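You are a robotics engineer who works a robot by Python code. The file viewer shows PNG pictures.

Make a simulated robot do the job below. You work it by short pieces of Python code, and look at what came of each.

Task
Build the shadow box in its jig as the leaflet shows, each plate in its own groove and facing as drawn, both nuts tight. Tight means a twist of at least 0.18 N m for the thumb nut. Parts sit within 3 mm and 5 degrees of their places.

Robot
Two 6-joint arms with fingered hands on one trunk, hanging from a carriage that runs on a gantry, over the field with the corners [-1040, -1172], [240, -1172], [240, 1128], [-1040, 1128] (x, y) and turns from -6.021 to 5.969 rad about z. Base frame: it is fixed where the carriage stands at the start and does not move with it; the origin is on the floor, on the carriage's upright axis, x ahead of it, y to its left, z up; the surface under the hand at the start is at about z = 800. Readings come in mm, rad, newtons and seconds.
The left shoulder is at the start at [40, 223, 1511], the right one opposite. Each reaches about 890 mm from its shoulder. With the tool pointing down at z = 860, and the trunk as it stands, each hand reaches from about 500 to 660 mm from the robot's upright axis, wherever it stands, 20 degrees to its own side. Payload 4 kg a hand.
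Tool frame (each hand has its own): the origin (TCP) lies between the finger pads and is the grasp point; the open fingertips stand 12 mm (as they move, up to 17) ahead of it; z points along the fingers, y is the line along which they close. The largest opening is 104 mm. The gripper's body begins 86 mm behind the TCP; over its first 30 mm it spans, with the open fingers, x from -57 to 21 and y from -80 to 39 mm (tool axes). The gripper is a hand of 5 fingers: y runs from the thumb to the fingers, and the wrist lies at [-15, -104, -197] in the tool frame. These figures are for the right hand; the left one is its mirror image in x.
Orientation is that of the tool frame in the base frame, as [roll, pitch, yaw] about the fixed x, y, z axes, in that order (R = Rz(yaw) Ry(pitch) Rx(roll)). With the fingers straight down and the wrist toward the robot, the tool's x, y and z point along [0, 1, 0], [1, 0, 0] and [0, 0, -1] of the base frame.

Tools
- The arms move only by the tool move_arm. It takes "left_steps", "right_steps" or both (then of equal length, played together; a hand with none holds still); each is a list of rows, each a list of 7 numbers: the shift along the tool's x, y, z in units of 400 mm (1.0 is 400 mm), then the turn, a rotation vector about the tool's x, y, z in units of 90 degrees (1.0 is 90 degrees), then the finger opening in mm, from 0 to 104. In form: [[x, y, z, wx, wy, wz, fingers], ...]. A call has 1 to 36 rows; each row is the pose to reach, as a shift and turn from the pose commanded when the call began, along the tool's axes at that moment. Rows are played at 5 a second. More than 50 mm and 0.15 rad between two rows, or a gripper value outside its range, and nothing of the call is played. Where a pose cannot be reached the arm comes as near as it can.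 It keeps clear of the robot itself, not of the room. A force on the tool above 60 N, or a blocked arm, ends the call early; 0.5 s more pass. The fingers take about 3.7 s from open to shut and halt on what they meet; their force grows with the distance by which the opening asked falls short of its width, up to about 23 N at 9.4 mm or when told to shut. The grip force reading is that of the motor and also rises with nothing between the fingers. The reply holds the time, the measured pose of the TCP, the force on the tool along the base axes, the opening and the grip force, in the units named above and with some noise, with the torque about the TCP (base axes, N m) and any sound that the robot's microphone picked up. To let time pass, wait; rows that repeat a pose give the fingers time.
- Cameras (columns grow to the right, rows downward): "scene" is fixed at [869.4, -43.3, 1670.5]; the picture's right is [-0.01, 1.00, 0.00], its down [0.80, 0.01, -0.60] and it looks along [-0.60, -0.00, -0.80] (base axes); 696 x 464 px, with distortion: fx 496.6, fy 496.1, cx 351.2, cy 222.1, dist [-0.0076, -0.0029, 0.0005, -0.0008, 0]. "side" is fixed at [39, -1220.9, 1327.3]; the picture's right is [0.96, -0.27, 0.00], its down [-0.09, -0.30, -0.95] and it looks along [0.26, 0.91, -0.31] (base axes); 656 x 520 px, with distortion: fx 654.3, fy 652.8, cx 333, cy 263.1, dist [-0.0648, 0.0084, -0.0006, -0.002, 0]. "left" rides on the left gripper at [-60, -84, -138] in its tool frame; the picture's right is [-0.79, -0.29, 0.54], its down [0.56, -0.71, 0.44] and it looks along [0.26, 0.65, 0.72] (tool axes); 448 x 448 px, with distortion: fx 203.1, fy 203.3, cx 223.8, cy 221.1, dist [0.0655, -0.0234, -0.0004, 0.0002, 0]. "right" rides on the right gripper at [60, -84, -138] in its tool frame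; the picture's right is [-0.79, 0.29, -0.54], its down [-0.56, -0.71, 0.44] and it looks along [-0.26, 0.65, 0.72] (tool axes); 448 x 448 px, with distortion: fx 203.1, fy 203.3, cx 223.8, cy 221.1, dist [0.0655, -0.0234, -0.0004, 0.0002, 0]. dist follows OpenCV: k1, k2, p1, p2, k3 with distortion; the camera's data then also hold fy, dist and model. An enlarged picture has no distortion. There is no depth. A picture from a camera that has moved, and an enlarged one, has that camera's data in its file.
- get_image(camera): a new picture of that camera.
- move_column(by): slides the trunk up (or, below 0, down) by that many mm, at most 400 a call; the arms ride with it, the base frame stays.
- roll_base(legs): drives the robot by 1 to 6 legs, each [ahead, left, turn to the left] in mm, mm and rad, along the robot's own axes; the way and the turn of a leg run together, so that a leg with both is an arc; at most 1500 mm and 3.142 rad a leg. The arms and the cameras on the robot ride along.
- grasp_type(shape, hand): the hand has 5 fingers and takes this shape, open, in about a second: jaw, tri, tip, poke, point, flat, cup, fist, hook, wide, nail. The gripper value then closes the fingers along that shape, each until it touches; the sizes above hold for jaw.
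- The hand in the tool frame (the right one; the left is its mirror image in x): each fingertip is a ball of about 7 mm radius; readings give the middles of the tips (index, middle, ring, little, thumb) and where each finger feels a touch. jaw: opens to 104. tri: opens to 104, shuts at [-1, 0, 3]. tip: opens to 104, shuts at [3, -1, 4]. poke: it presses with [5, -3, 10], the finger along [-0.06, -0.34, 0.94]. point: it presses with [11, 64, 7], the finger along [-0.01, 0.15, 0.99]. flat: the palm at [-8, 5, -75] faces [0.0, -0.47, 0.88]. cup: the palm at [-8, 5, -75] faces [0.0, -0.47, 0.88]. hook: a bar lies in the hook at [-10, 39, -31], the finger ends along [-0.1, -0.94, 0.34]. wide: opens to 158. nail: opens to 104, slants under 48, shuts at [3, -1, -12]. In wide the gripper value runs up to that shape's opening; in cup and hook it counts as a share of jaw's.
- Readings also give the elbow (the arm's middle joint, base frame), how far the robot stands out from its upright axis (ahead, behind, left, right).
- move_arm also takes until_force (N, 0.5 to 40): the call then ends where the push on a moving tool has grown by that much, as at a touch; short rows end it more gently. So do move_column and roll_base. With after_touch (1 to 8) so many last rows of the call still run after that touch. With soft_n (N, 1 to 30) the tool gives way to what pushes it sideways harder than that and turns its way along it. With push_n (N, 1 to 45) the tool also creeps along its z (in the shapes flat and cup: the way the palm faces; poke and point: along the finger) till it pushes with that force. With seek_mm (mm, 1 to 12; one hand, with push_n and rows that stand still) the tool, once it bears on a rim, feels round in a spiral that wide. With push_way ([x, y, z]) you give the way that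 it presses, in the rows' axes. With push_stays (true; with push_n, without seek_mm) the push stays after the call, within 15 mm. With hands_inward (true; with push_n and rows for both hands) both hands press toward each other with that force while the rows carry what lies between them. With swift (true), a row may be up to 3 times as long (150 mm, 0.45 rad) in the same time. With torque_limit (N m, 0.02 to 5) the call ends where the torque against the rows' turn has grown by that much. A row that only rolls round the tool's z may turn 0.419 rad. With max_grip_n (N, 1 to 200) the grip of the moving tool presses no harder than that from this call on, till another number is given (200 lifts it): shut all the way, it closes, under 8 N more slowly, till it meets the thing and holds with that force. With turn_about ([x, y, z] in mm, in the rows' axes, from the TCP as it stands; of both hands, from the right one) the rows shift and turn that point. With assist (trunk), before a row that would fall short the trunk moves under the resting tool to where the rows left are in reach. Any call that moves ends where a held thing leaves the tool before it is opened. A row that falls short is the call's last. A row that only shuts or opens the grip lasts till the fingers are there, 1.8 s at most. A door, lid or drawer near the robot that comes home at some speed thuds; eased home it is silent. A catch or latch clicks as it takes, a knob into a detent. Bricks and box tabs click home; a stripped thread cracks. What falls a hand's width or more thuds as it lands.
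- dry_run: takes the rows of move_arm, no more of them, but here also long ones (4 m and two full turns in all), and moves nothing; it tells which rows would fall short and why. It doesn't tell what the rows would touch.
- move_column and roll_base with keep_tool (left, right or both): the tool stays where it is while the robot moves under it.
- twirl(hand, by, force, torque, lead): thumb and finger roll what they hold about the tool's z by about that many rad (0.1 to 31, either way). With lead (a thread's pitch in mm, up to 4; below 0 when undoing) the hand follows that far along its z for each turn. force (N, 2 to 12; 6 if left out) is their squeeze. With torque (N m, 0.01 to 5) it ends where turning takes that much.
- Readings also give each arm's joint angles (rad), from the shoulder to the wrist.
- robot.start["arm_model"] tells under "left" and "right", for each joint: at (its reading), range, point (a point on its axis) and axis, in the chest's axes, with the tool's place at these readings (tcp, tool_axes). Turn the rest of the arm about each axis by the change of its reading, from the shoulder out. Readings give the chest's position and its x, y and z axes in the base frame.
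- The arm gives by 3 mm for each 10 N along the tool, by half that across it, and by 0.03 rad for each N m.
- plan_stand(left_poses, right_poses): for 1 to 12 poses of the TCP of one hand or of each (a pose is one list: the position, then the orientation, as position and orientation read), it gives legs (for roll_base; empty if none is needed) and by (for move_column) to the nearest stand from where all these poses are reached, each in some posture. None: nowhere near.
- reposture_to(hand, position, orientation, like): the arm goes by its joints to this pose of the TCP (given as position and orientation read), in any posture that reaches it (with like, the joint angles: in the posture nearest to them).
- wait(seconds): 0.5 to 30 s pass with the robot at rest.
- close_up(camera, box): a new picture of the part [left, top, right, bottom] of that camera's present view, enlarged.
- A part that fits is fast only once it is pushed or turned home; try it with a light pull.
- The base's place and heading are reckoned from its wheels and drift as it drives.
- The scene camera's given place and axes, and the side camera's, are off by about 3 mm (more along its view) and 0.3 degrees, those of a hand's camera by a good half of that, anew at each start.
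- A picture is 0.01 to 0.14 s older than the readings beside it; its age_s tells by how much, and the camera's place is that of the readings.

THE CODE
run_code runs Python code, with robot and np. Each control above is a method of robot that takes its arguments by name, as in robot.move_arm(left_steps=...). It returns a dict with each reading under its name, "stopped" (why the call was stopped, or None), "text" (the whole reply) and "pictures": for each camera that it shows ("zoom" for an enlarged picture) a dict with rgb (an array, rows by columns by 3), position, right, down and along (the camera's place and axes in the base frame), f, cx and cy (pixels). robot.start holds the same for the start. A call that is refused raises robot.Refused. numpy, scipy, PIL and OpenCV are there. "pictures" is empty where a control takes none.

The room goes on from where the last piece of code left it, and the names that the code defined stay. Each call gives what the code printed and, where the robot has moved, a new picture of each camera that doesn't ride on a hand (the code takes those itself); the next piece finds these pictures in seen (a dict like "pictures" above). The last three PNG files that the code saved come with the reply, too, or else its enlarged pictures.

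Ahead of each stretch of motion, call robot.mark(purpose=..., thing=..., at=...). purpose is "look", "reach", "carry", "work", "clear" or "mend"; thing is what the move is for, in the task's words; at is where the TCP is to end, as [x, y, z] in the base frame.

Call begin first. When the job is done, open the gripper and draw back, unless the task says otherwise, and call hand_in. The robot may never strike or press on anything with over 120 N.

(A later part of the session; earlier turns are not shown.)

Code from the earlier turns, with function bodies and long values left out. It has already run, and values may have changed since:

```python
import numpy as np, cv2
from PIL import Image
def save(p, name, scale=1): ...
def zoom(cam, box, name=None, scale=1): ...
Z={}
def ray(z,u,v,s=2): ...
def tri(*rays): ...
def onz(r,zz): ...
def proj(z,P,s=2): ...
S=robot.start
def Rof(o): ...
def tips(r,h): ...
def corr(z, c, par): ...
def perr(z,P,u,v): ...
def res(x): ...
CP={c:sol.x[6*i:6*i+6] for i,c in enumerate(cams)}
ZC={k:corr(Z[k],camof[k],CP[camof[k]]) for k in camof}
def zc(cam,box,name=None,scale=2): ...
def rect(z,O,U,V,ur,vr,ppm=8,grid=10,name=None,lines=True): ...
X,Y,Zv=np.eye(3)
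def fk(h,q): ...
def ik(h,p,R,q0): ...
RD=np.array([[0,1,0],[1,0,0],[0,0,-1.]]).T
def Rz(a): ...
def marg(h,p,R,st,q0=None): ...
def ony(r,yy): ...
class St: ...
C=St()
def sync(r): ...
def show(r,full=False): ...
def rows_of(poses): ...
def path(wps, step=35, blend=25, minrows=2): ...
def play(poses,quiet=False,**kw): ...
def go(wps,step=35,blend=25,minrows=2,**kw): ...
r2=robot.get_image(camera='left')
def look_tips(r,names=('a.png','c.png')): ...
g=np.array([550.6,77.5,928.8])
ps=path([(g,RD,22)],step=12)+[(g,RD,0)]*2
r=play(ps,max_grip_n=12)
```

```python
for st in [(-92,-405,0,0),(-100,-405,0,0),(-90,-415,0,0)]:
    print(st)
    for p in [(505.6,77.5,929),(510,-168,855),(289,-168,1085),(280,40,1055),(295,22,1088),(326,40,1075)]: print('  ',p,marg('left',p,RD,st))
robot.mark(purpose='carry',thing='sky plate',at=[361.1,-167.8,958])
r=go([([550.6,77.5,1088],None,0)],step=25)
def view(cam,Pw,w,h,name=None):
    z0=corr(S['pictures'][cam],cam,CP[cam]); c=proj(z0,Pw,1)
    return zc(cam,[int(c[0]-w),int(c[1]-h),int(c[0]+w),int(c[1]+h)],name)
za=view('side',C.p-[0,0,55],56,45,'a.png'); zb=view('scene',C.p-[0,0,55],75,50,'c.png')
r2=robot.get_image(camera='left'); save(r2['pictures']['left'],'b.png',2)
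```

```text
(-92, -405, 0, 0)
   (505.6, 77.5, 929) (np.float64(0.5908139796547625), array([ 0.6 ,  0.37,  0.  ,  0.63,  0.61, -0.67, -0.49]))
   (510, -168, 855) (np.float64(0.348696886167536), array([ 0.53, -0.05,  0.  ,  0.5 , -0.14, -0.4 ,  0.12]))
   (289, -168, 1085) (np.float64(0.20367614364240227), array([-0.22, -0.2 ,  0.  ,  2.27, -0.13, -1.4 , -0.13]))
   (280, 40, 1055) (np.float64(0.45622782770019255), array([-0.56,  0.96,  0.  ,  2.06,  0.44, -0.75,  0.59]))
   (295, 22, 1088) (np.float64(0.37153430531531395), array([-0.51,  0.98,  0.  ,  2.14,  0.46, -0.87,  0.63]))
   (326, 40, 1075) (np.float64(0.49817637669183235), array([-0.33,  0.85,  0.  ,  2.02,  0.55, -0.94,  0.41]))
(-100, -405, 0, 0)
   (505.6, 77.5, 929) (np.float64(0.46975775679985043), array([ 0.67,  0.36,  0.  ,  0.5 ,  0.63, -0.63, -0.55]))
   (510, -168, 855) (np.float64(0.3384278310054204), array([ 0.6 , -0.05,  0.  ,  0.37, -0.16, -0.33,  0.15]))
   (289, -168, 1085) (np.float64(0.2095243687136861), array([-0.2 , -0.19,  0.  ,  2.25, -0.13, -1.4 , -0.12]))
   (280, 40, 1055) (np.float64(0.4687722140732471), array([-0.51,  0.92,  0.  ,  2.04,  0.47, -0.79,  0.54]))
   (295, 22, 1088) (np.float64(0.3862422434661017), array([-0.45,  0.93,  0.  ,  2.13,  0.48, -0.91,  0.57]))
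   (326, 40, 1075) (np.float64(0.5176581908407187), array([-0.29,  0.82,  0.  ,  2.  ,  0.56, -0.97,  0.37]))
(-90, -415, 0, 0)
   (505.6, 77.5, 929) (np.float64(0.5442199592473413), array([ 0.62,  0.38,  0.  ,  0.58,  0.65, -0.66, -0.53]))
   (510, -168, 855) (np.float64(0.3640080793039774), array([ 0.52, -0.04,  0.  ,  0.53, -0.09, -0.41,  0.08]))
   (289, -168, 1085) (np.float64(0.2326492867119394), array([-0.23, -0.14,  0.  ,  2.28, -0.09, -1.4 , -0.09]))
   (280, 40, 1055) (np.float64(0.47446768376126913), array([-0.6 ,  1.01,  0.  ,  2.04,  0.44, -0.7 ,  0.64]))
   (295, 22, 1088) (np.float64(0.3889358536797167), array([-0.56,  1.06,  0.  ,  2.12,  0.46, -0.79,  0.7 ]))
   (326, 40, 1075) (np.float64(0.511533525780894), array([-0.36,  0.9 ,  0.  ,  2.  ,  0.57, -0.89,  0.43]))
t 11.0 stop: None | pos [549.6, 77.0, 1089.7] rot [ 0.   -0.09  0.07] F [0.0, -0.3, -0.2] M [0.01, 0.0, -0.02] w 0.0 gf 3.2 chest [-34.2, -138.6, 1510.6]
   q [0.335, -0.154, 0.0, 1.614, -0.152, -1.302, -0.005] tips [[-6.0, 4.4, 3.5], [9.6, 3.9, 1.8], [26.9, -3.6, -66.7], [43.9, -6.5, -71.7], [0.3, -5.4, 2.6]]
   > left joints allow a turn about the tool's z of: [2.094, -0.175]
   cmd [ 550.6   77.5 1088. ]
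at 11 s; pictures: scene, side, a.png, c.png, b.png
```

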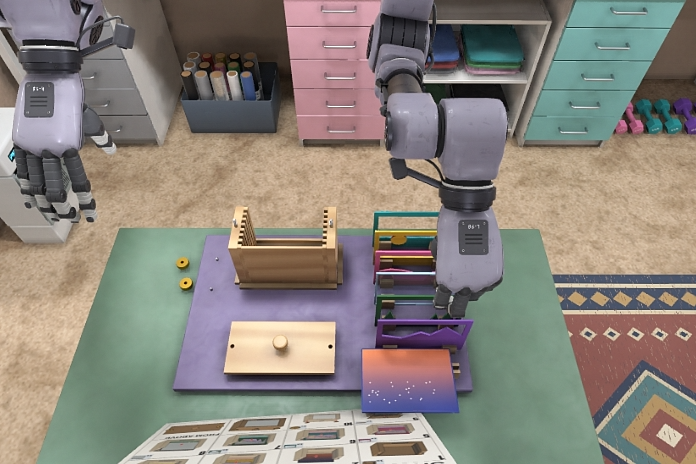

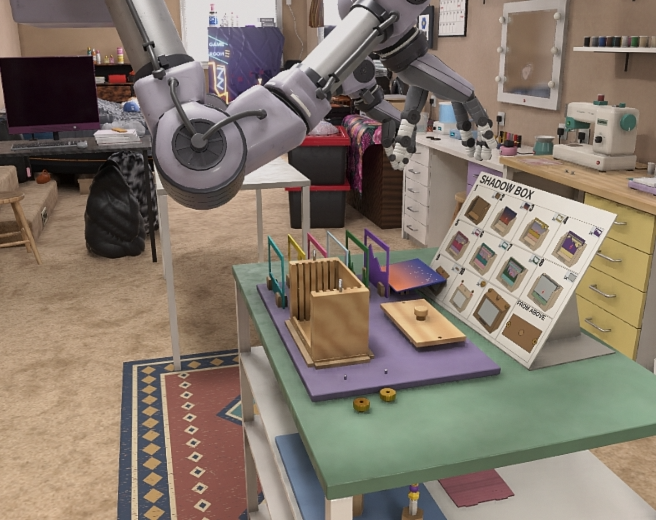

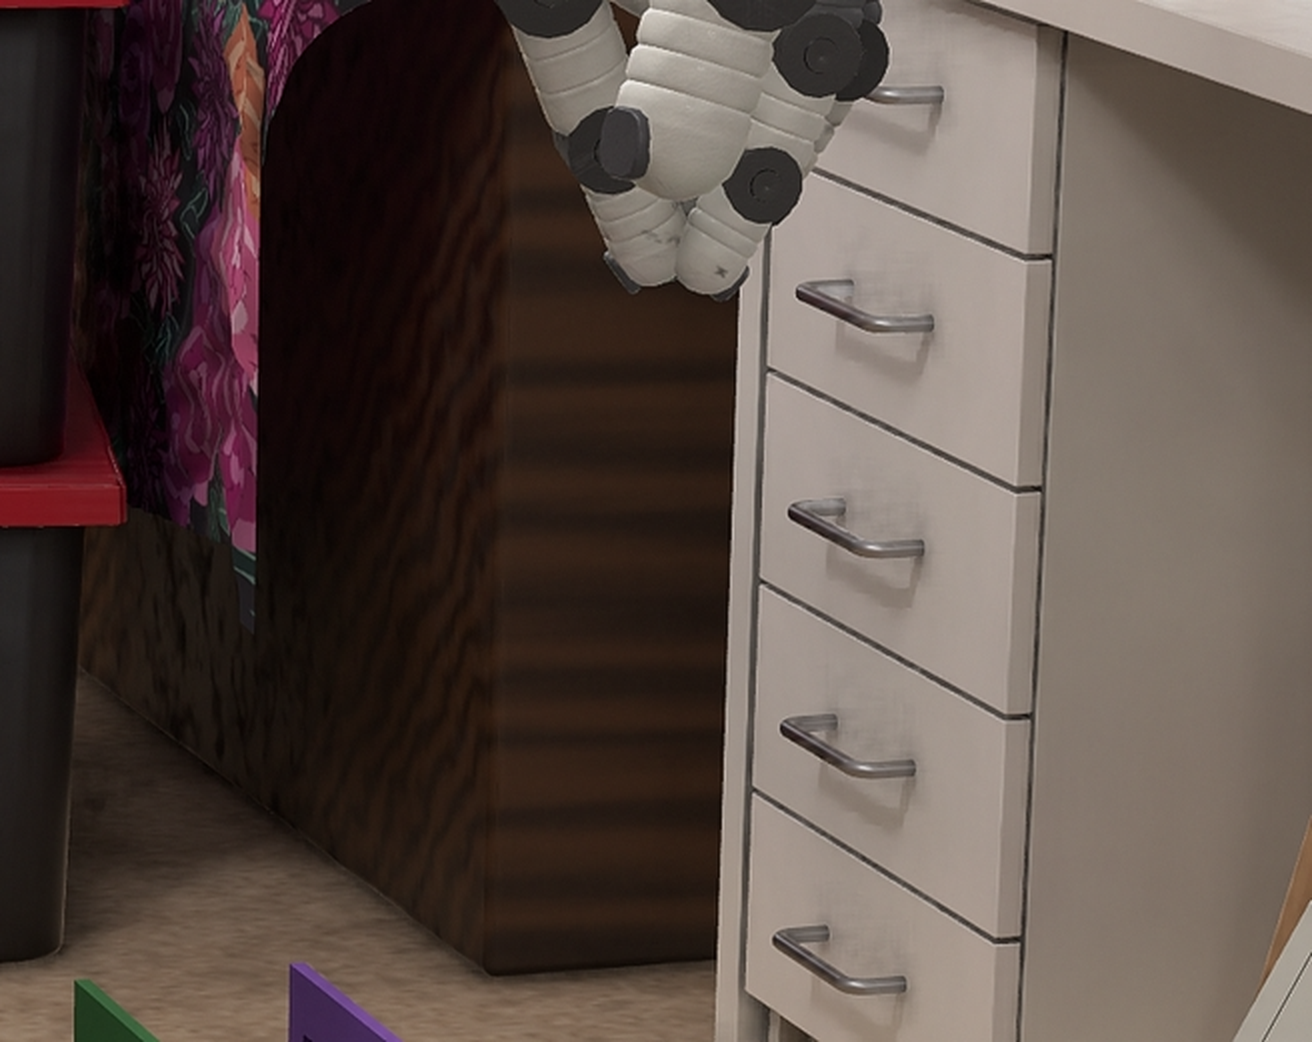

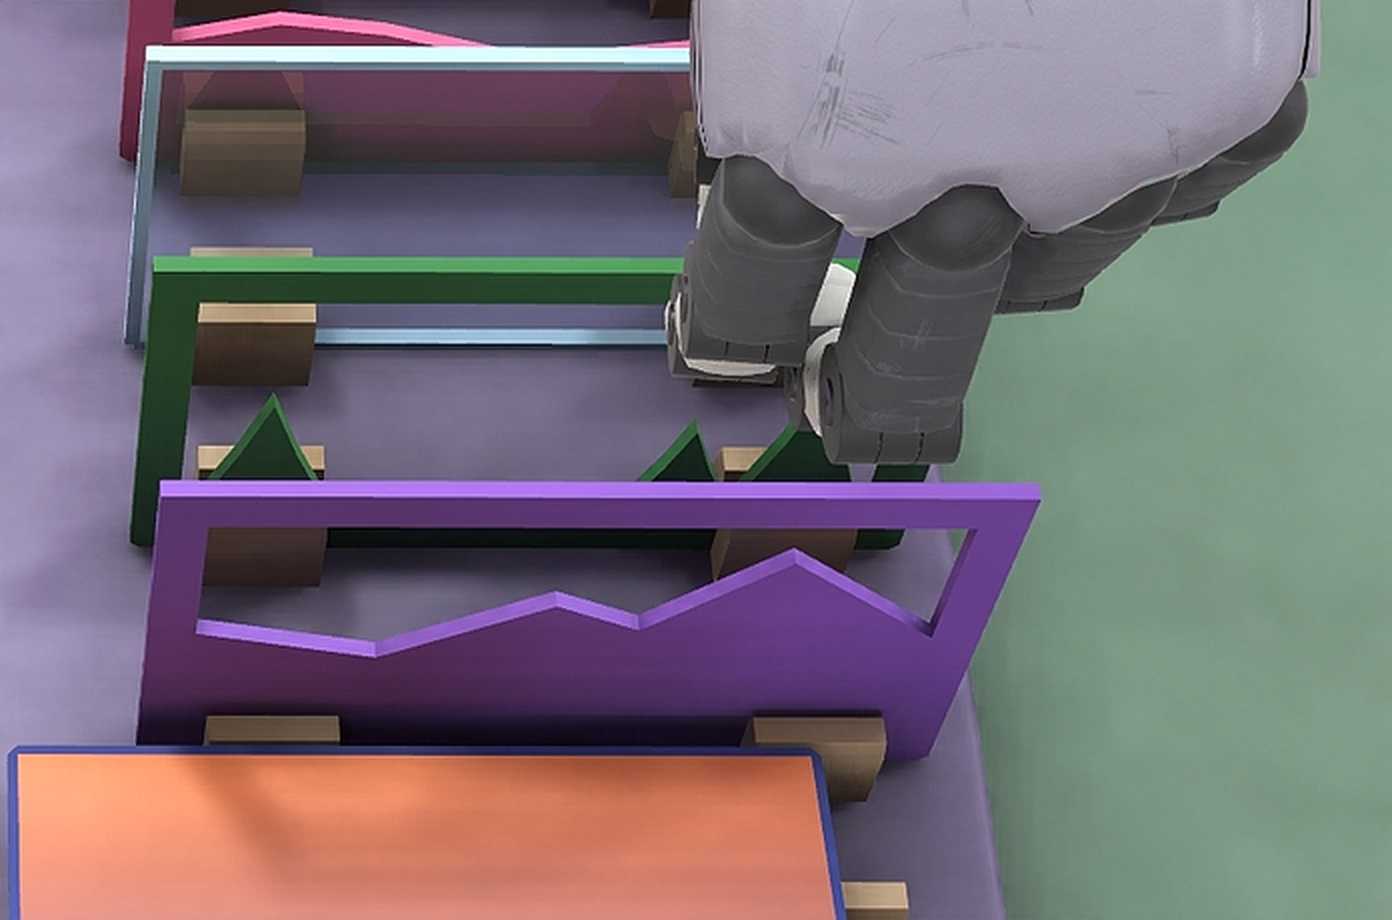

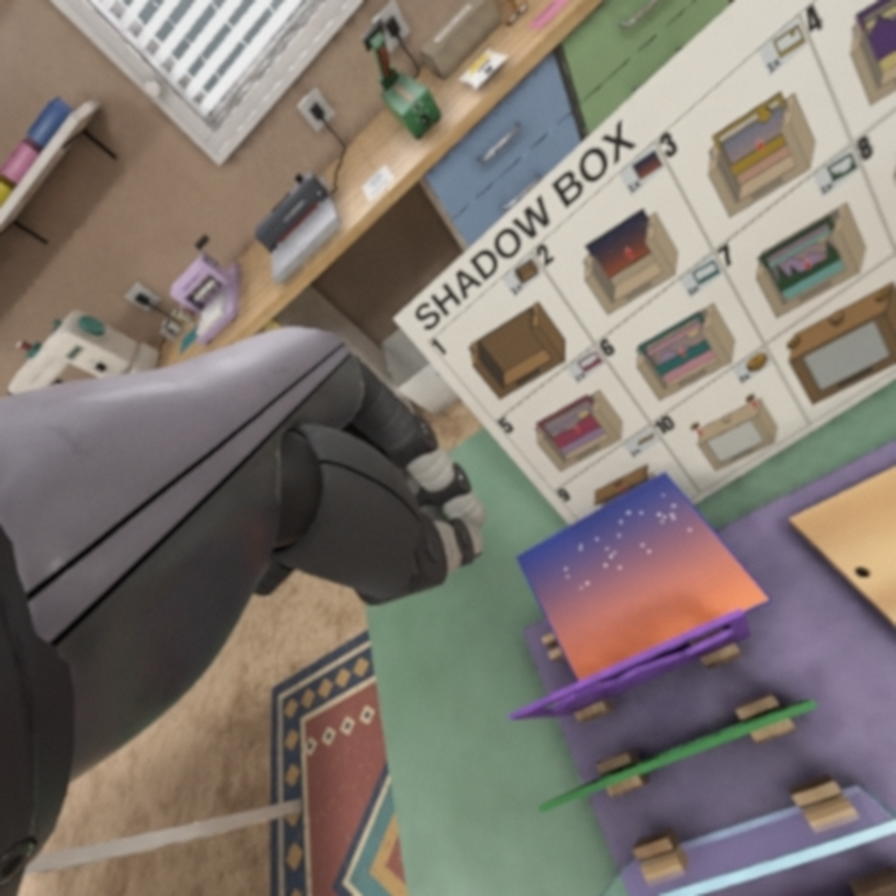

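```python
print(r['text'])
ZC['f1']=zc('side',[368,238,468,318],'a.png'); ZC['f2']=zc('scene',[345,332,485,425],'c.png'); ZC['f3']=zc('left',[245,220,395,370],'b.png')
```

```text
clock: 11.0
left_position: [549.6, 77.0, 1089.7]
left_orientation: [3.14, 0.0, 1.572]
left_force: [0.0, -0.3, -0.2]
left_moment: [0.01, 0.0, -0.02]
left_width: 0.0
left_grip_force: 3.2
left_shape: tri
left_fingertips: [[-6.0, 4.4, 3.5], [9.6, 3.9, 1.8], [26.9, -3.6, -66.7], [43.9, -6.5, -71.7], [0.3, -5.4, 2.6]]
left_joint angles: [0.335, -0.154, 0.0, 1.614, -0.152, -1.302, -0.005]
left_elbow: [147.5, 31.3, 1199.3]
right_position: [429.3, -379.5, 1188.3]
right_orientation: [3.14, -0.002, 1.571]
right_force: [-0.3, -0.5, -1.1]
right_moment: [-0.03, -0.01, -0.01]
right_width: 103.6
right_grip_force: 0.0
right_shape: jaw
right_fingertips: [[11.0, 58.1, 2.8], [-9.8, 58.8, 4.3], [-31.2, 59.5, -0.2], [-55.6, 54.6, -18.6], [0.0, -59.0, 1.9]]
right_joint angles: [0.185, 0.483, 0.0, 2.155, -2.71, 1.634, -2.882]
right_elbow: [93.6, -519.3, 1216.1]
left joints allow a turn about the tool's z of: [2.094, -0.175]
trunk travel left (down, up): [-684.0, 116.0]
robot x, y, heading: [-31.9, -139.7, -0.001]
stands out: [630.0, 94.0, 286.0, 454.0]
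chest position: [-34.2, -138.6, 1510.6]
chest axes: [[1.0, -0.0001, 0.0], [0.0001, 1.0, -0.0001], [0.0, 0.0001, 1.0]]
at 11 s; pictures: a.png, c.png, b.png
```

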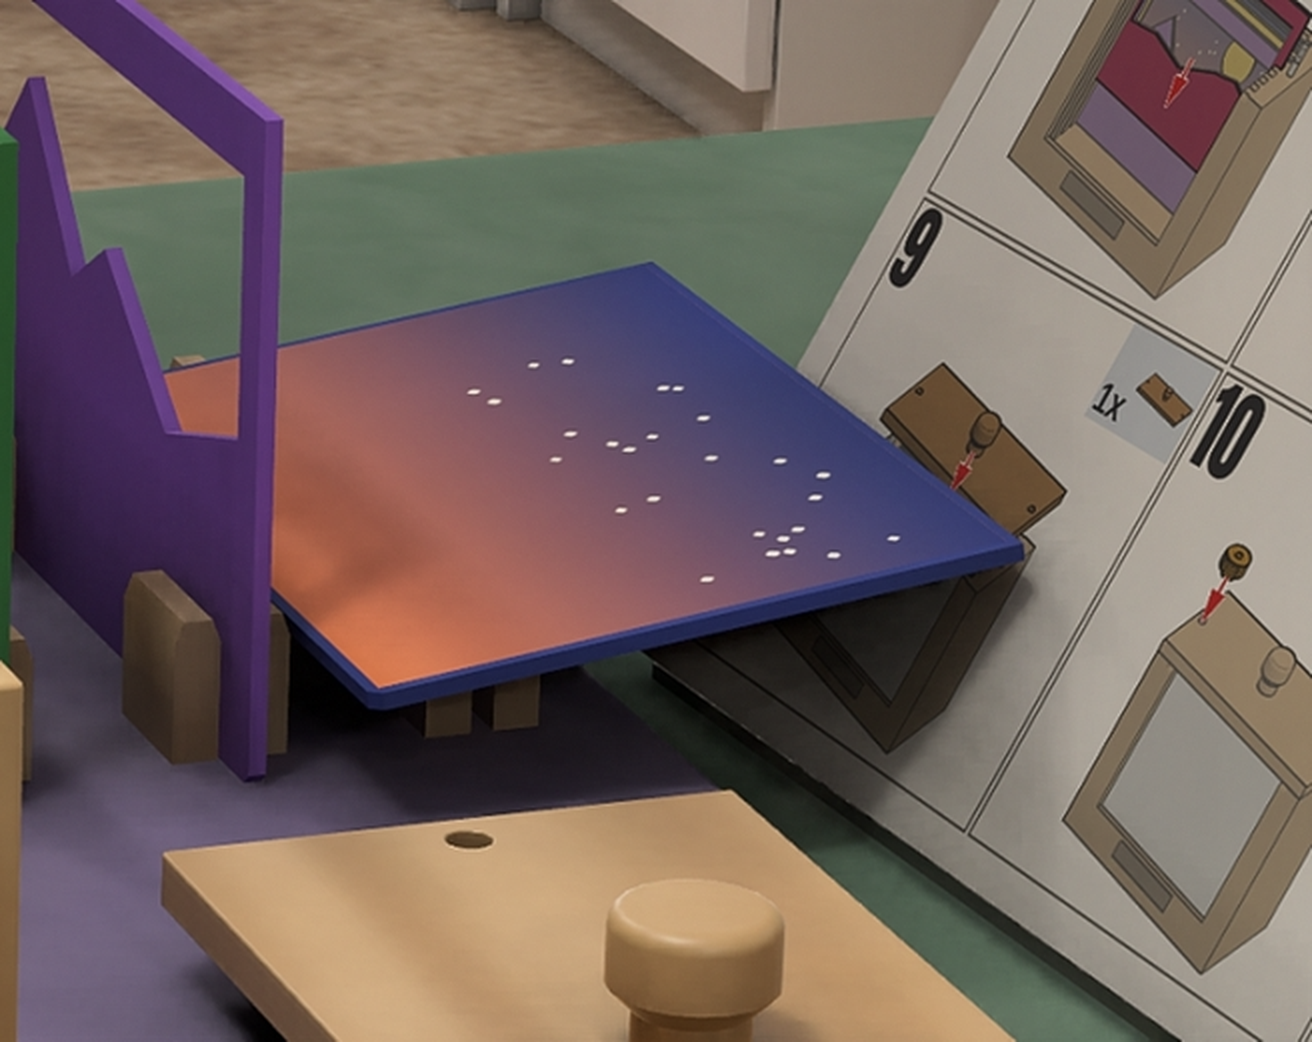

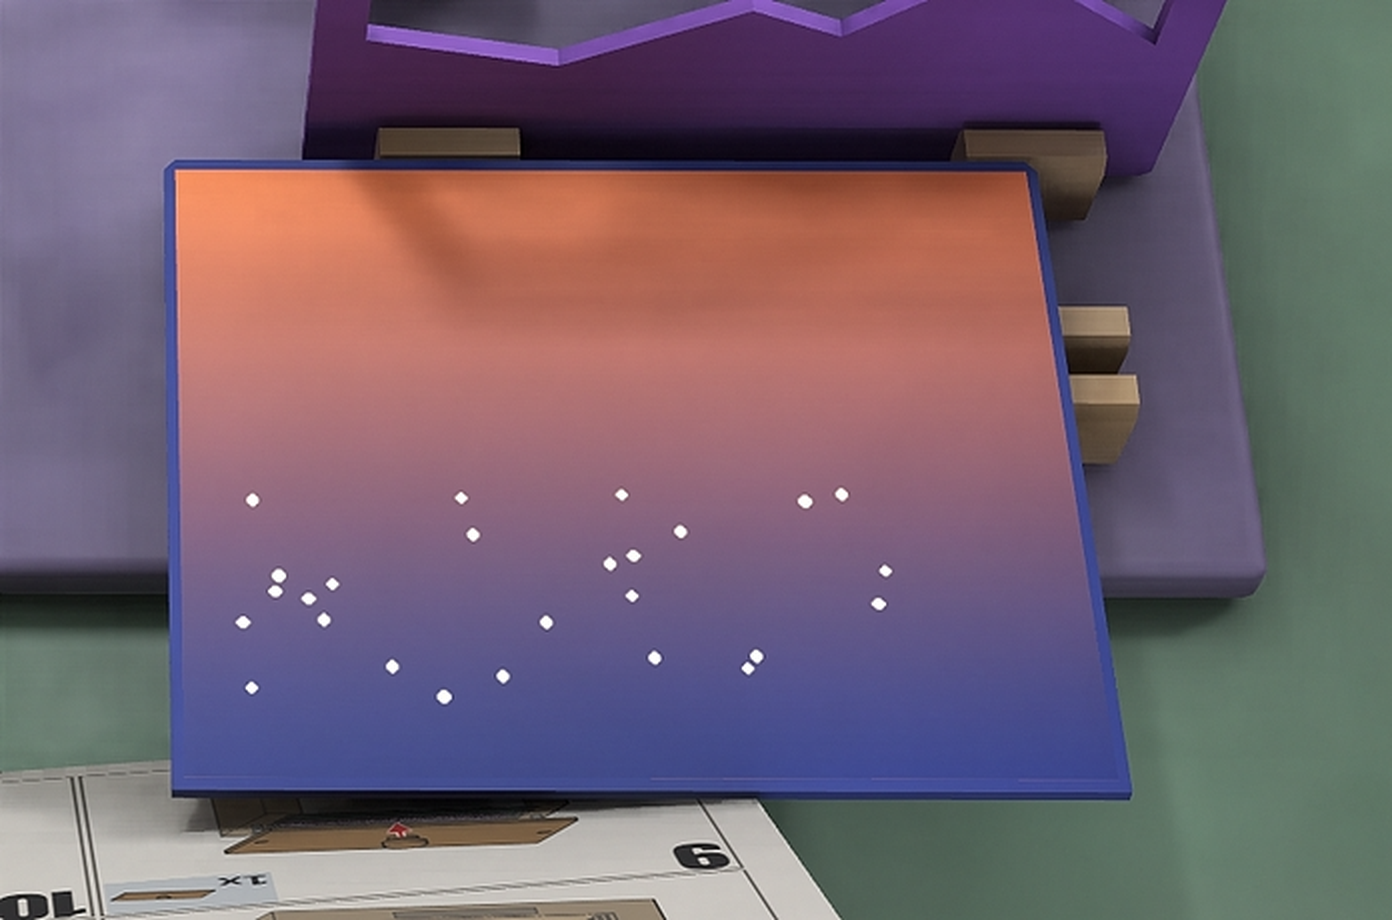

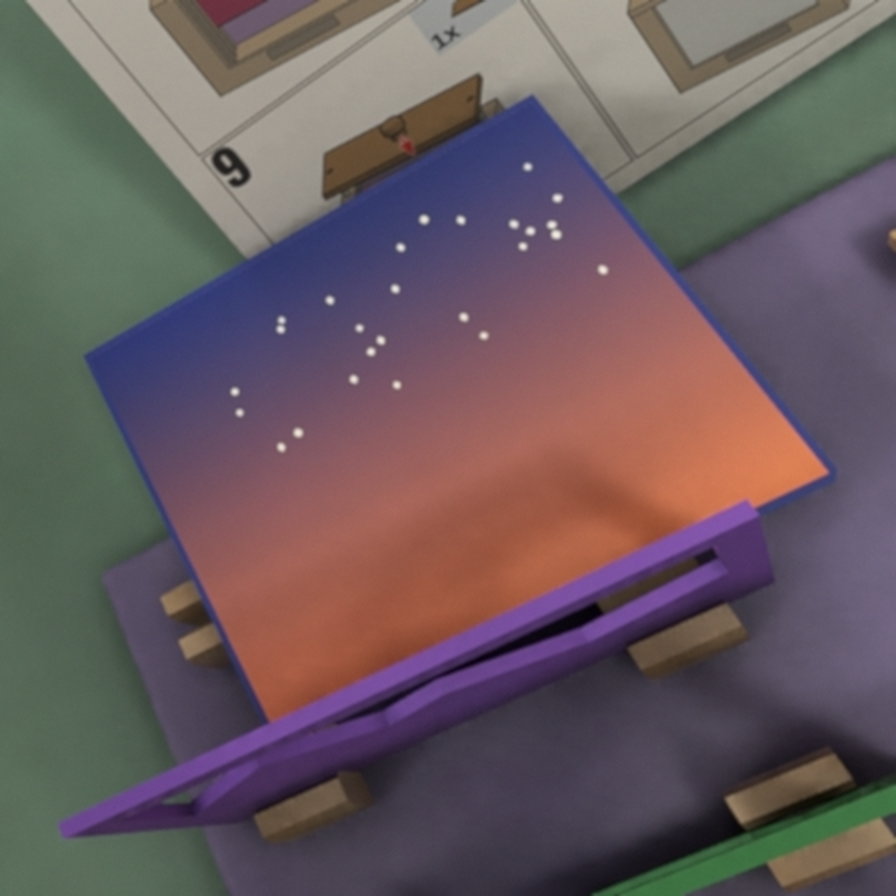

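```python
F={}
F['top-']=tri(ray(ZC['f1'],1022,540),ray(ZC['f2'],171,790),ray(ZC['f3'],533,95))
F['top+']=tri(ray(ZC['f1'],652,262),ray(ZC['f2'],1132,793),ray(ZC['f3'],84,356))
F['bot- (paint)']=tri(ray(ZC['f1'],379,688),ray(ZC['f2'],175,169),ray(ZC['f3'],827,472))
F['star a']=tri(ray(ZC['f1'],893,538),ray(ZC['f2'],251,687),ray(ZC['f3'],527,167))
F['star b']=tri(ray(ZC['f1'],707,579),ray(ZC['f2'],252,500),ray(ZC['f3'],603,270))
F['star c']=tri(ray(ZC['f1'],473,392),ray(ZC['f2'],841,494),ray(ZC['f3'],281,447))
F['star d']=tri(ray(ZC['f1'],568,361),ray(ZC['f2'],879,604),ray(ZC['f3'],235,392))
for k,v in F.items(): print(k,v[0],np.array(v[1]))
print('bot+ paint',onz(ray(ZC['f2'],1026,171),F['bot- (paint)'][0][2]))
print('block top corners',[onz(ray(ZC['f2'],*p),838.5) for p in [(1128,308),(1130,335),(1136,375),(1138,402),(1103,130),(1105,158),(965,130),(378,128),(519,128)]])
print('jig corner',onz(ray(ZC['f2'],1266,572),816.5))
print('block',tri(ray(ZC['r1'],1160,603),ray(ZC['r3'],351,707)), tri(ray(ZC['L1'],312,503),ray(ZC['f2'],1130,335)))
print('thickness',ony(ray(ZC['f1'],1022,540),-25)-ony(ray(ZC['f1'],1024,559),-25))
for k in ('top-','top+'): print(k, F[k][0])
print('leaflet bottom left',tri(ray(ZC['knob'],519,87),ray(ZC['L1'],510,68)))
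```

```text
top- [629.45 -25.78 855.83] [0.14 0.85 0.85]
top+ [629.51 130.3  855.47] [0.24 0.77 0.9 ]
bot- (paint) [517.45 -23.83 841.1 ] [0.16 0.86 0.89]
star a [612.55 -12.4  853.5 ] [0.17 0.91 0.96]
star b [579.79 -11.53 849.19] [0.11 0.8  0.83]
star c [578.47  88.71 849.11] [0.25 0.92 1.04]
star d [597.85  92.81 851.65] [0.24 0.8  0.91]
bot+ paint [516.96 127.6  841.1 ]
block top corners [array([541.21, 143.15, 838.5 ]), array([546.12, 142.87, 838.5 ]), array([553.31, 142.99, 838.5 ]), array([558.13, 142.72, 838.5 ]), array([508.04, 142.92, 838.5 ]), array([513.36, 142.61, 838.5 ]), array([508.1 , 118.04, 838.5 ]), array([507.98,  12.2 , 838.5 ]), array([507.92,  37.64, 838.5 ])]
jig corner [580.24 166.03 816.5 ]
block (array([547.91,  14.75, 837.24]), [np.float64(5.058639556273033), np.float64(5.0586395562729605)]) (array([547.37, 142.57, 841.35]), [np.float64(0.3578988107232991), np.float64(0.3578988107232691)])
thickness [-0.56  0.    3.39]
top- [629.45 -25.78 855.83]
top+ [629.51 130.3  855.47]
leaflet bottom left (array([602.3 ,  66.85, 805.06]), [np.float64(0.13188393686866848), np.float64(0.1318839368690449)])
at 11 s; pictures: none, as the robot has not moved
```

```python
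z0=corr(S['pictures']['side'],'side',CP['side']); c=proj(z0,np.array([549.4,75.8,959.0]),1)
zz=zc('side',[int(c[0]-55),int(c[1]-44),int(c[0]+55),int(c[1]+44)])
T0=np.array([550.3,77,948.7])
for nm,(u,v),xo in [('midPIP',(903,388),5),('idxPIP',(878,413),-17),('idxDIP',(832,540),-14),('thumbIP',(538,518),-8),('thumbMCP',(503,348),-12),('idxMCP',(858,160),-12),('ringPIP',(758,360),22),('ringDIP',(625,354),20),('mid outer',(936,388),6)]:
    print(nm,RD.T@(ony(ray(zz,u,v),T0[1]+xo)-T0))
tl=np.radians(7.5); eu=np.array([np.cos(tl),0,np.sin(tl)]); en=np.array([-np.sin(tl),0,np.cos(tl)])
def Rgrasp(eu,en,phi,al):
    ew=np.cross(en,eu); z=-np.cos(phi)*eu-np.sin(phi)*ew; y=-en
    z2=np.cos(al)*z+np.sin(al)*y; y2=np.cos(al)*y-np.sin(al)*z
    return np.array([np.cross(y2,z2),y2,z2]).T
print(Rgrasp(Zv,-X,0,0))
for st in [(-34,-139,0,-250),(60,-139,0,-200),(100,-139,0,-150),(140,-139,0,-120),(200,-139,0,-50),(220,-100,0,0)]:
    print(st)
    for phi in (30,45,60,90):
        m,q=marg('left',(608,106,851.3),Rgrasp(eu,en,np.radians(phi),np.radians(18)),st,np.array([.6,.1,0,1,.3,-1.5,0]))
        m1,q1=marg('left',(608,106,875),Rgrasp(eu,en,np.radians(phi),0),st,q)
        m2,q2=marg('left',(550,130,912),Rgrasp(Zv,-X,np.radians(phi),0),st,q)
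        print('  ',phi,round(m,2),q,round(m1,2),q1,round(m2,2),q2)
```

```text
midPIP [  5.    49.31 -32.95]
idxPIP [-17.    35.06 -34.45]
idxDIP [-14.    28.11  -9.92]
thumbIP [ -8.   -27.93 -16.76]
thumbMCP [-12.   -37.05 -50.47]
idxMCP [-12.    31.27 -81.21]
ringPIP [ 22.    26.8  -35.88]
ringDIP [ 20.    -0.87 -39.39]
mid outer [  6.    56.45 -32.22]
[[-0.  1.  0.]
 [ 1.  0.  0.]
 [ 0.  0. -1.]]
(-34, -139, 0, -250)
   30 -0.75 [ 1.17  0.06  0.    0.24  0.29 -1.69  0.47] -1.19 [ 1.17  0.1   0.    0.28  0.44 -1.93  0.52] 0.63 [ 0.36  0.32  0.    1.75  0.72 -1.37  0.31]
   45 -0.58 [ 1.15  0.11  0.    0.27  0.42 -1.66  0.67] -0.98 [ 1.14  0.16  0.    0.31  0.63 -1.88  0.72] 0.79 [ 0.33  0.44  0.    1.67  1.06 -1.22  0.34]
   60 -0.37 [ 1.12  0.15  0.    0.29  0.54 -1.62  0.86] -0.72 [ 1.1   0.21  0.    0.33  0.79 -1.81  0.9 ] 0.9 [ 0.32  0.5   0.    1.54  1.4  -1.1   0.27]
   90 0.4 [ 0.82  0.22  0.    0.81  0.77 -1.61  1.41] -0.08 [ 1.02  0.29  0.    0.36  1.06 -1.59  1.17] 0.82 [ 0.39  0.5   0.    1.11  2.04 -1.14 -0.02]
(60, -139, 0, -200)
   30 -0.19 [ 1.05  0.08  0.    0.25  0.3  -1.69  0.41] -0.63 [ 1.05  0.1   0.    0.27  0.43 -1.93  0.45] 0.52 [ 0.01  0.42  0.    2.    0.77 -1.22  0.37]
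   45 -0.04 [ 1.02  0.13  0.    0.28  0.44 -1.67  0.6 ] -0.45 [ 1.01  0.17  0.    0.31  0.63 -1.89  0.63] 0.61 [-0.02  0.56  0.    1.9   1.14 -1.02  0.36]
   60 0.21 [ 0.76  0.19  0.    0.78  0.64 -1.79  0.93] -0.22 [ 0.97  0.23  0.    0.34  0.81 -1.82  0.79] 0.76 [-0.02  0.63  0.    1.75  1.55 -0.91  0.21]
   90 0.36 [ 0.42  0.28  0.    1.31  0.88 -1.64  1.53] 0.36 [ 0.49  0.36  0.    1.09  1.25 -1.65  1.4 ] 0.64 [ 0.09  0.58  0.    1.3   2.23 -1.08 -0.16]
(100, -139, 0, -150)
   30 -0.09 [ 0.95  0.08  0.    0.25  0.3  -1.62  0.38] -0.53 [ 0.96  0.11  0.    0.27  0.42 -1.86  0.4 ] 0.52 [-0.14  0.42  0.    2.    0.77 -1.08  0.31]
   45 0.3 [ 0.8   0.14  0.    0.53  0.48 -1.71  0.62] -0.37 [ 0.92  0.17  0.    0.31  0.62 -1.83  0.57] 0.63 [-0.15  0.56  0.    1.89  1.18 -0.9   0.25]
   60 0.26 [ 0.61  0.2   0.    0.88  0.66 -1.75  0.91] -0.16 [ 0.87  0.24  0.    0.34  0.82 -1.77  0.72] 0.8 [-0.13  0.62  0.    1.71  1.63 -0.85  0.04]
   90 0.45 [ 0.29  0.29  0.    1.33  0.89 -1.56  1.48] 0.42 [ 0.38  0.37  0.    1.1   1.27 -1.59  1.32] 0.58 [ 0.04  0.55  0.    1.19  2.28 -1.15 -0.32]
(140, -139, 0, -120)
   30 0.3 [ 0.75  0.08  0.    0.52  0.33 -1.7   0.41] -0.38 [ 0.89  0.11  0.    0.27  0.42 -1.83  0.37] 0.49 [-0.27  0.44  0.    2.02  0.77 -0.97  0.28]
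   45 0.25 [ 0.6   0.15  0.    0.8   0.51 -1.76  0.66] -0.24 [ 0.85  0.18  0.    0.31  0.63 -1.8   0.52] 0.61 [-0.28  0.57  0.    1.9   1.22 -0.81  0.18]
   60 0.27 [ 0.46  0.21  0.    1.03  0.69 -1.74  0.93] -0.05 [ 0.8   0.24  0.    0.34  0.83 -1.74  0.66] 0.8 [-0.23  0.63  0.    1.71  1.73 -0.79 -0.08]
   90 0.51 [ 0.17  0.3   0.    1.39  0.91 -1.5   1.46] 0.47 [ 0.26  0.38  0.    1.17  1.3  -1.54  1.29] 0.53 [-0.03  0.54  0.    1.14  2.33 -1.19 -0.42]
(200, -139, 0, -50)
   30 0.4 [ 0.58  0.09  0.    0.59  0.34 -1.6   0.38] -0.35 [ 0.75  0.11  0.    0.27  0.42 -1.71  0.32] 0.58 [-0.42  0.4   0.    1.93  0.82 -0.78  0.1 ]
   45 0.38 [ 0.45  0.15  0.    0.81  0.52 -1.63  0.6 ] -0.23 [ 0.71  0.18  0.    0.31  0.63 -1.68  0.45] 0.72 [-0.4   0.53  0.    1.8   1.36 -0.7  -0.1 ]
   60 0.41 [ 0.32  0.21  0.    1.    0.69 -1.59  0.84] -0.07 [ 0.66  0.24  0.    0.34  0.85 -1.63  0.57] 0.84 [-0.31  0.58  0.    1.56  1.89 -0.81 -0.4 ]
   90 0.66 [ 0.05  0.29  0.    1.32  0.93 -1.35  1.32] 0.56 [ 0.17  0.36  0.    1.04  1.31 -1.45  1.1 ] 0.53 [ 0.02  0.48  0.    0.79  2.33 -1.39 -0.67]
(220, -100, 0, 0)
   30 -0.05 [ 0.66  0.02  0.    0.24  0.31 -1.33  0.35] -0.45 [ 0.68  0.05  0.    0.27  0.41 -1.59  0.34] 0.62 [-0.42  0.22  0.    1.82  0.78 -0.74 -0.06]
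   45 0.48 [ 0.49  0.08  0.    0.57  0.47 -1.43  0.55] -0.33 [ 0.64  0.11  0.    0.3   0.62 -1.57  0.46] 0.77 [-0.38  0.36  0.    1.69  1.31 -0.72 -0.25]
   60 0.53 [ 0.33  0.12  0.    0.83  0.63 -1.44  0.78] -0.18 [ 0.59  0.17  0.    0.33  0.83 -1.51  0.56] 0.83 [-0.29  0.43  0.    1.43  1.83 -0.84 -0.53]
   90 0.59 [ 0.05  0.18  0.    1.18  0.86 -1.24  1.23] 0.65 [ 0.2   0.27  0.    0.86  1.25 -1.36  0.96] -0.06 [ 0.2   0.37  0.    0.33  2.23 -1.53 -0.92]
at 11 s; pictures: 053_zoom.png
```

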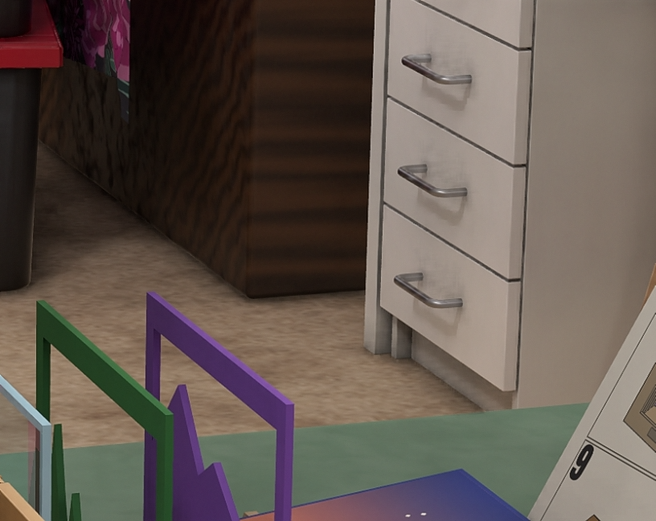

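```python
def pframe(t):
    t=np.radians(t); return np.array([np.cos(t),0,np.sin(t)]),np.array([-np.sin(t),0,np.cos(t)])
PHI=np.radians(50)
Pg=np.array([629.5,130.3,855.6])-22*eu-24*Y-1.6*en
Rg=Rgrasp(eu,en,PHI,np.radians(12)); print(Pg,Rg)
din=-np.cos(PHI)*eu-np.sin(PHI)*Y
seq=[(Pg-60*din+[0,0,15],Rg),(Pg,Rg),(Pg+[0,0,15],Rgrasp(eu,en,PHI,0))]
for t,sh in ((30,8),(60,20),(90,34)):
    u,n=pframe(t); seq.append((np.array([516+sh,106.3,856])+93*u,Rgrasp(u,n,PHI,0)))
seq.append((seq[-1][0]+[0,0,125],seq[-1][1]))
for st in [(170,0,-.3,-140),(180,-30,-.3,-150),(200,-50,-.25,-130),(150,30,-.45,-150)]:
    print(st); q=np.array([.6,.1,0,1,.3,-1.5,0])
    for p,R in seq:
        m,q=marg('left',p,R,st,q); print('  ',p,round(m,2),q)
    print('   keep tool',marg('left',C.p,RD,st[:3]+(0,)))
```

```text
[607.9  106.3  851.14] [[-0.76  0.26 -0.6 ]
 [ 0.64  0.16 -0.75]
 [-0.1  -0.95 -0.29]]
(170, 0, -0.3, -140)
   [646.13 152.26 871.18] 0.19 [ 0.21  0.41  0.    1.41  1.03 -1.82  1.17]
   [607.9  106.3  851.14] 0.21 [ 0.12  0.3   0.    1.53  0.93 -1.8   1.22]
   [607.9  106.3  866.14] 0.15 [ 0.19  0.35  0.    1.37  1.15 -1.85  1.18]
   [604.54 106.3  902.5 ] 0.4 [-0.03  0.43  0.    1.81  1.11 -1.61  1.17]
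   [582.5  106.3  936.54] 0.32 [-0.35  0.5   0.    2.2   0.88 -1.16  1.05]
   [550.  106.3 949. ] 0.19 [-0.66  0.37  0.    2.32  0.65 -0.63  0.69]
   [ 550.   106.3 1074. ] 0.12 [-1.02  1.42  0.    2.39 -0.8  -0.44  2.83]
   keep tool (np.float64(-0.4190462012461997), array([-0.31, -0.4 ,  0.  ,  2.3 , -0.35, -1.31,  0.01]))
(180, -30, -0.3, -150)
   [646.13 152.26 871.18] 0.2 [ 0.15  0.51  0.    1.47  1.12 -1.81  1.19]
   [607.9  106.3  851.14] 0.22 [ 0.06  0.4   0.    1.6   1.03 -1.79  1.24]
   [607.9  106.3  866.14] 0.16 [ 0.13  0.43  0.    1.44  1.24 -1.85  1.19]
   [604.54 106.3  902.5 ] 0.46 [-0.1   0.56  0.    1.86  1.23 -1.55  1.18]
   [582.5  106.3  936.54] 0.28 [-0.47  0.72  0.    2.24  0.98 -0.98  1.13]
   [550.  106.3 949. ] 0.18 [-0.78  0.57  0.    2.34  0.6  -0.46  0.86]
   [ 550.   106.3 1074. ] -0.22 [-0.96  1.05  0.    2.51 -0.24 -0.42  2.01]
   keep tool (np.float64(-0.2470424180362771), array([-0.38, -0.4 ,  0.  ,  2.35, -0.36, -1.29, -0.  ]))
(200, -50, -0.25, -130)
   [646.13 152.26 871.18] 0.19 [ 0.16  0.46  0.    1.42  1.06 -1.82  1.1 ]
   [607.9  106.3  851.14] 0.22 [ 0.06  0.36  0.    1.55  0.97 -1.79  1.16]
   [607.9  106.3  866.14] 0.14 [ 0.14  0.39  0.    1.38  1.18 -1.86  1.1 ]
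   [604.54 106.3  902.5 ] 0.44 [-0.1   0.52  0.    1.82  1.19 -1.57  1.1 ]
   [582.5  106.3  936.54] 0.32 [-0.47  0.68  0.    2.2   1.01 -0.99  1.01]
   [550.  106.3 949. ] 0.22 [-0.8   0.58  0.    2.3   0.75 -0.42  0.7 ]
   [ 550.   106.3 1074. ] -0.19 [-0.99  1.02  0.    2.47 -0.21 -0.33  1.92]
   keep tool (np.float64(-0.24972982938376595), array([-0.43, -0.4 ,  0.  ,  2.4 , -0.3 , -1.28, -0.06]))
(150, 30, -0.45, -150)
   [646.13 152.26 871.18] 0.32 [ 0.08  0.58  0.    1.52  1.21 -1.69  1.31]
   [607.9  106.3  851.14] 0.33 [ 0.02  0.45  0.    1.62  1.09 -1.68  1.36]
   [607.9  106.3  866.14] 0.28 [ 0.08  0.49  0.    1.47  1.32 -1.72  1.29]
   [604.54 106.3  902.5 ] 0.59 [-0.15  0.61  0.    1.89  1.24 -1.41  1.3 ]
   [582.5  106.3  936.54] 0.27 [-0.49  0.68  0.    2.25  0.84 -0.95  1.28]
   [550.  106.3 949. ] 0.18 [-0.74  0.4   0.    2.34  0.41 -0.52  0.96]
   [ 550.   106.3 1074. ] -0.08 [-0.97  1.08  0.    2.51 -0.42 -0.52  2.26]
   keep tool (np.float64(-0.2754725829644289), array([-0.31, -0.4 ,  0.  ,  2.28, -0.47, -1.3 ,  0.17]))
at 11 s; pictures: none, as the robot has not moved
```

```python
for st in [(80,-80,-.3,-150),(90,-60,-.3,-140),(70,-60,-.35,-150),(100,-50,-.3,-120)]:
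    print(st); q=np.array([.6,.1,0,1,.3,-1.5,0])
    for p,R in seq:
        m,q=marg('left',p,R,st,q); print('  ',p,round(m,2),q)
st1=(90,-60,-.3,-140)
pre=Pg-70*din+[0,0,25]
rel=Rz(.3)@(pre-[90,-60,-140]); pnow=rel+[-34,-139,0]; Rnow=Rz(.3)@Rg
print(pnow)
ps=path([(pnow,Rnow,18)],step=30); print(len(ps))
q=np.array(r['left_joint angles'])
for p,R,g in ps:
    m,q=marg('left',p,R,(-34,-139,0,0),q); print(p,round(m,2),q)
print(robot.dry_run(left_steps=rows_of(ps))['text'])
```

```text
(80, -80, -0.3, -150)
   [646.13 152.26 871.18] 0.24 [ 0.7   0.46  0.    0.61  0.86 -1.77  0.75]
   [607.9  106.3  851.14] 0.21 [ 0.44  0.42  0.    1.02  0.95 -1.79  0.97]
   [607.9  106.3  866.14] 0.16 [ 0.66  0.42  0.    0.59  0.99 -1.85  0.77]
   [604.54 106.3  902.5 ] 0.35 [ 0.24  0.57  0.    1.41  1.24 -1.66  0.96]
   [582.5  106.3  936.54] 0.6 [-0.19  0.8   0.    1.92  1.25 -1.05  0.94]
   [550.  106.3 949. ] 0.4 [-0.58  0.86  0.    2.12  0.9  -0.36  0.88]
   [ 550.   106.3 1074. ] -0.35 [-0.74  1.31  0.    2.14 -0.26 -0.12  2.37]
(90, -60, -0.3, -140)
   [646.13 152.26 871.18] 0.23 [ 0.6   0.44  0.    0.76  0.9  -1.78  0.83]
   [607.9  106.3  851.14] 0.23 [ 0.4   0.39  0.    1.07  0.94 -1.78  1.  ]
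   [607.9  106.3  866.14] 0.16 [ 0.58  0.39  0.    0.72  1.02 -1.85  0.84]
   [604.54 106.3  902.5 ] 0.36 [ 0.21  0.52  0.    1.45  1.2  -1.64  0.98]
   [582.5  106.3  936.54] 0.57 [-0.19  0.72  0.    1.94  1.16 -1.08  0.95]
   [550.  106.3 949. ] 0.38 [-0.55  0.73  0.    2.13  0.86 -0.45  0.81]
   [ 550.   106.3 1074. ] -0.19 [-0.77  1.28  0.    2.22 -0.19 -0.2   2.26]
(70, -60, -0.35, -150)
   [646.13 152.26 871.18] 0.24 [ 0.64  0.49  0.    0.69  0.92 -1.77  0.82]
   [607.9  106.3  851.14] 0.24 [ 0.41  0.45  0.    1.05  0.99 -1.77  1.01]
   [607.9  106.3  866.14] 0.17 [ 0.61  0.45  0.    0.67  1.06 -1.84  0.83]
   [604.54 106.3  902.5 ] 0.39 [ 0.21  0.6   0.    1.43  1.26 -1.61  1.  ]
   [582.5  106.3  936.54] 0.58 [-0.22  0.83  0.    1.93  1.23 -0.99  0.99]
   [550.  106.3 949. ] 0.39 [-0.6   0.84  0.    2.12  0.77 -0.35  0.99]
   [ 550.   106.3 1074. ] -0.37 [-0.74  1.28  0.    2.17 -0.22 -0.2   2.33]
(100, -50, -0.3, -120)
   [646.13 152.26 871.18] 0.27 [ 0.58  0.42  0.    0.75  0.88 -1.74  0.82]
   [607.9  106.3  851.14] 0.27 [ 0.38  0.36  0.    1.05  0.91 -1.74  0.97]
   [607.9  106.3  866.14] 0.21 [ 0.57  0.37  0.    0.67  1.   -1.8   0.81]
   [604.54 106.3  902.5 ] 0.39 [ 0.19  0.49  0.    1.43  1.16 -1.62  0.96]
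   [582.5  106.3  936.54] 0.59 [-0.2   0.64  0.    1.93  1.1  -1.09  0.92]
   [550.  106.3 949. ] 0.4 [-0.54  0.63  0.    2.11  0.88 -0.49  0.7 ]
   [ 550.   106.3 1074. ] -0.05 [-0.8   1.23  0.    2.23 -0.23 -0.2   2.24]
[ 438.39  237.33 1022.02]
15
[ 547.62   81.74 1086.25] 0.27 [ 0.35 -0.13  0.    1.6  -0.13 -1.33  0.03]
[ 541.25   90.82 1082.5 ] 0.31 [ 0.36 -0.09  0.    1.59 -0.08 -1.39  0.1 ]
[ 532.75  102.93 1077.5 ] 0.36 [ 0.38 -0.04  0.    1.57 -0.01 -1.47  0.19]
[ 524.25  115.04 1072.5 ] 0.41 [ 0.39  0.01  0.    1.55  0.07 -1.54  0.28]
[ 515.75  127.15 1067.5 ] 0.41 [ 0.41  0.07  0.    1.52  0.16 -1.6   0.37]
[ 507.25  139.25 1062.51] 0.36 [ 0.42  0.12  0.    1.48  0.25 -1.65  0.46]
[ 498.75  151.36 1057.51] 0.32 [ 0.43  0.18  0.    1.44  0.35 -1.69  0.54]
[ 490.25  163.47 1052.51] 0.29 [ 0.45  0.23  0.    1.39  0.44 -1.72  0.61]
[ 481.75  175.58 1047.51] 0.26 [ 0.46  0.28  0.    1.33  0.54 -1.75  0.68]
[ 473.24  187.69 1042.51] 0.24 [ 0.48  0.33  0.    1.25  0.63 -1.76  0.74]
[ 464.74  199.8  1037.51] 0.23 [ 0.5   0.37  0.    1.17  0.72 -1.78  0.78]
[ 456.24  211.9  1032.51] 0.22 [ 0.52  0.4   0.    1.06  0.79 -1.79  0.82]
[ 447.74  224.01 1027.51] 0.21 [ 0.56  0.43  0.    0.93  0.85 -1.8   0.83]
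[ 441.37  233.09 1023.76] 0.21 [ 0.6   0.45  0.    0.81  0.89 -1.8   0.83]
[ 438.39  237.33 1022.02] 0.21 [ 0.63  0.46  0.    0.74  0.89 -1.79  0.82]
every row is in reach
left fingertips at the last pose, as now bent (base frame): [[443.0, 233.0, 1017.0], [428.0, 240.0, 1017.0], [435.0, 307.0, 1043.0], [422.0, 317.0, 1045.0], [436.0, 234.0, 1027.0]]
at 11 s; pictures: scene, side
```

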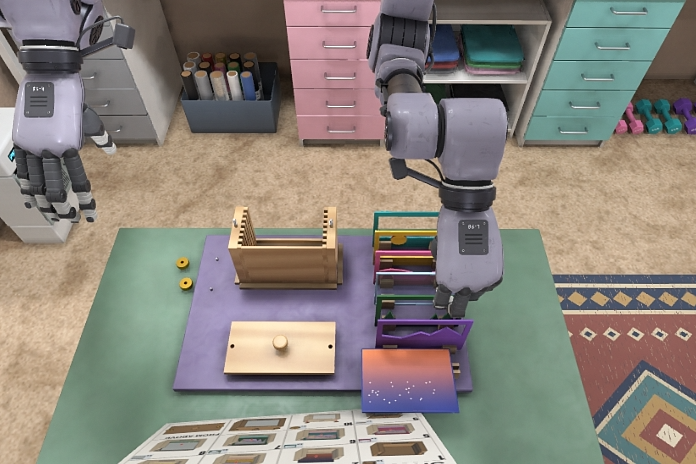

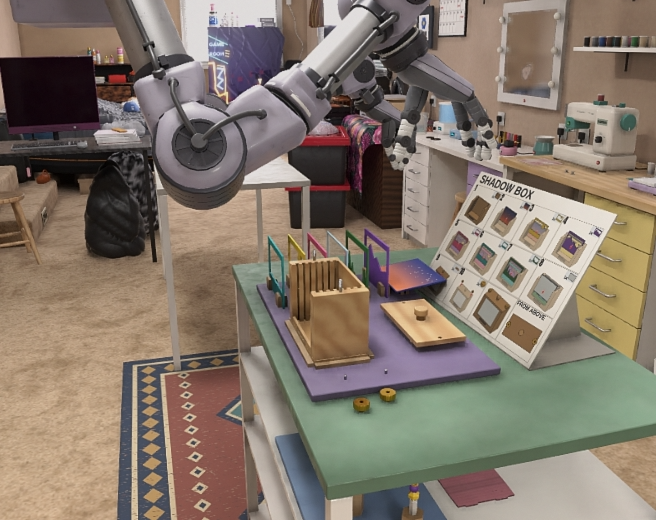

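```python
robot.mark(purpose='mend',thing='sky plate',at=[float(v) for v in Pg])
r=play(ps)
C.base=np.array([-34,-139,0.])
def drive(bx,by,hd,**kw):
    th=hd-C.base[2]; d=Rz(-C.base[2]-th/2)@np.array([bx-C.base[0],by-C.base[1],0])/np.sinc(th/2/np.pi)
    r=robot.roll_base(legs=[[float(d[0]),float(d[1]),float(th)]],**kw)
    ca=np.array(r['chest axes']); C.base=np.array([*r['chest position'][:2],np.arctan2(ca[0,1],ca[0,0])])
    sync(r); show(r); print('   base',C.base,r['robot x, y, heading'],'right',r['right_position']); return r
r=drive(90,-60,-.3)
r2=robot.get_image(camera='left'); save(r2['pictures']['left'],'b.png',2)
```

```text
t 15.2 stop: None | pos [437.7, 238.9, 1021.5] rot [-46.72  60.65  53.55] F [-0.4, 0.7, -0.2] M [-0.02, 0.0, 0.02] w 16.6 gf 0.2 chest [-34.1, -138.5, 1510.6]
   q [0.62, 0.459, 0.0, 0.752, 0.904, -1.792, 0.826] tips [[-6.7, 16.8, 4.3], [9.7, 15.7, 4.0], [25.7, -7.4, -55.3], [41.9, -9.9, -61.8], [-0.3, -17.0, 2.5]]
   > left joints allow a turn about the tool's z of: [0.873, -0.175]
   cmd [ 438.39  237.33 1022.02]
t 16.8 stop: None | pos [650.0, 159.9, 1021.3] rot [-36.25  65.68  38.98] F [-0.1, 0.0, 0.3] M [-0.03, 0.01, -0.02] w 16.4 gf 0.1 chest [89.0, -58.3, 1511.2]
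   q [0.62, 0.459, 0.0, 0.752, 0.902, -1.794, 0.827] tips [[-6.7, 16.8, 4.3], [9.7, 15.7, 4.0], [25.7, -7.4, -55.3], [41.9, -9.9, -61.8], [-0.3, -17.0, 2.5]]
   base [ 89.  -58.3  -0.3] [91.6, -60.2, -0.297] right [461.1, -425.9, 1187.3]
at 17 s; pictures: scene, side, b.png
```

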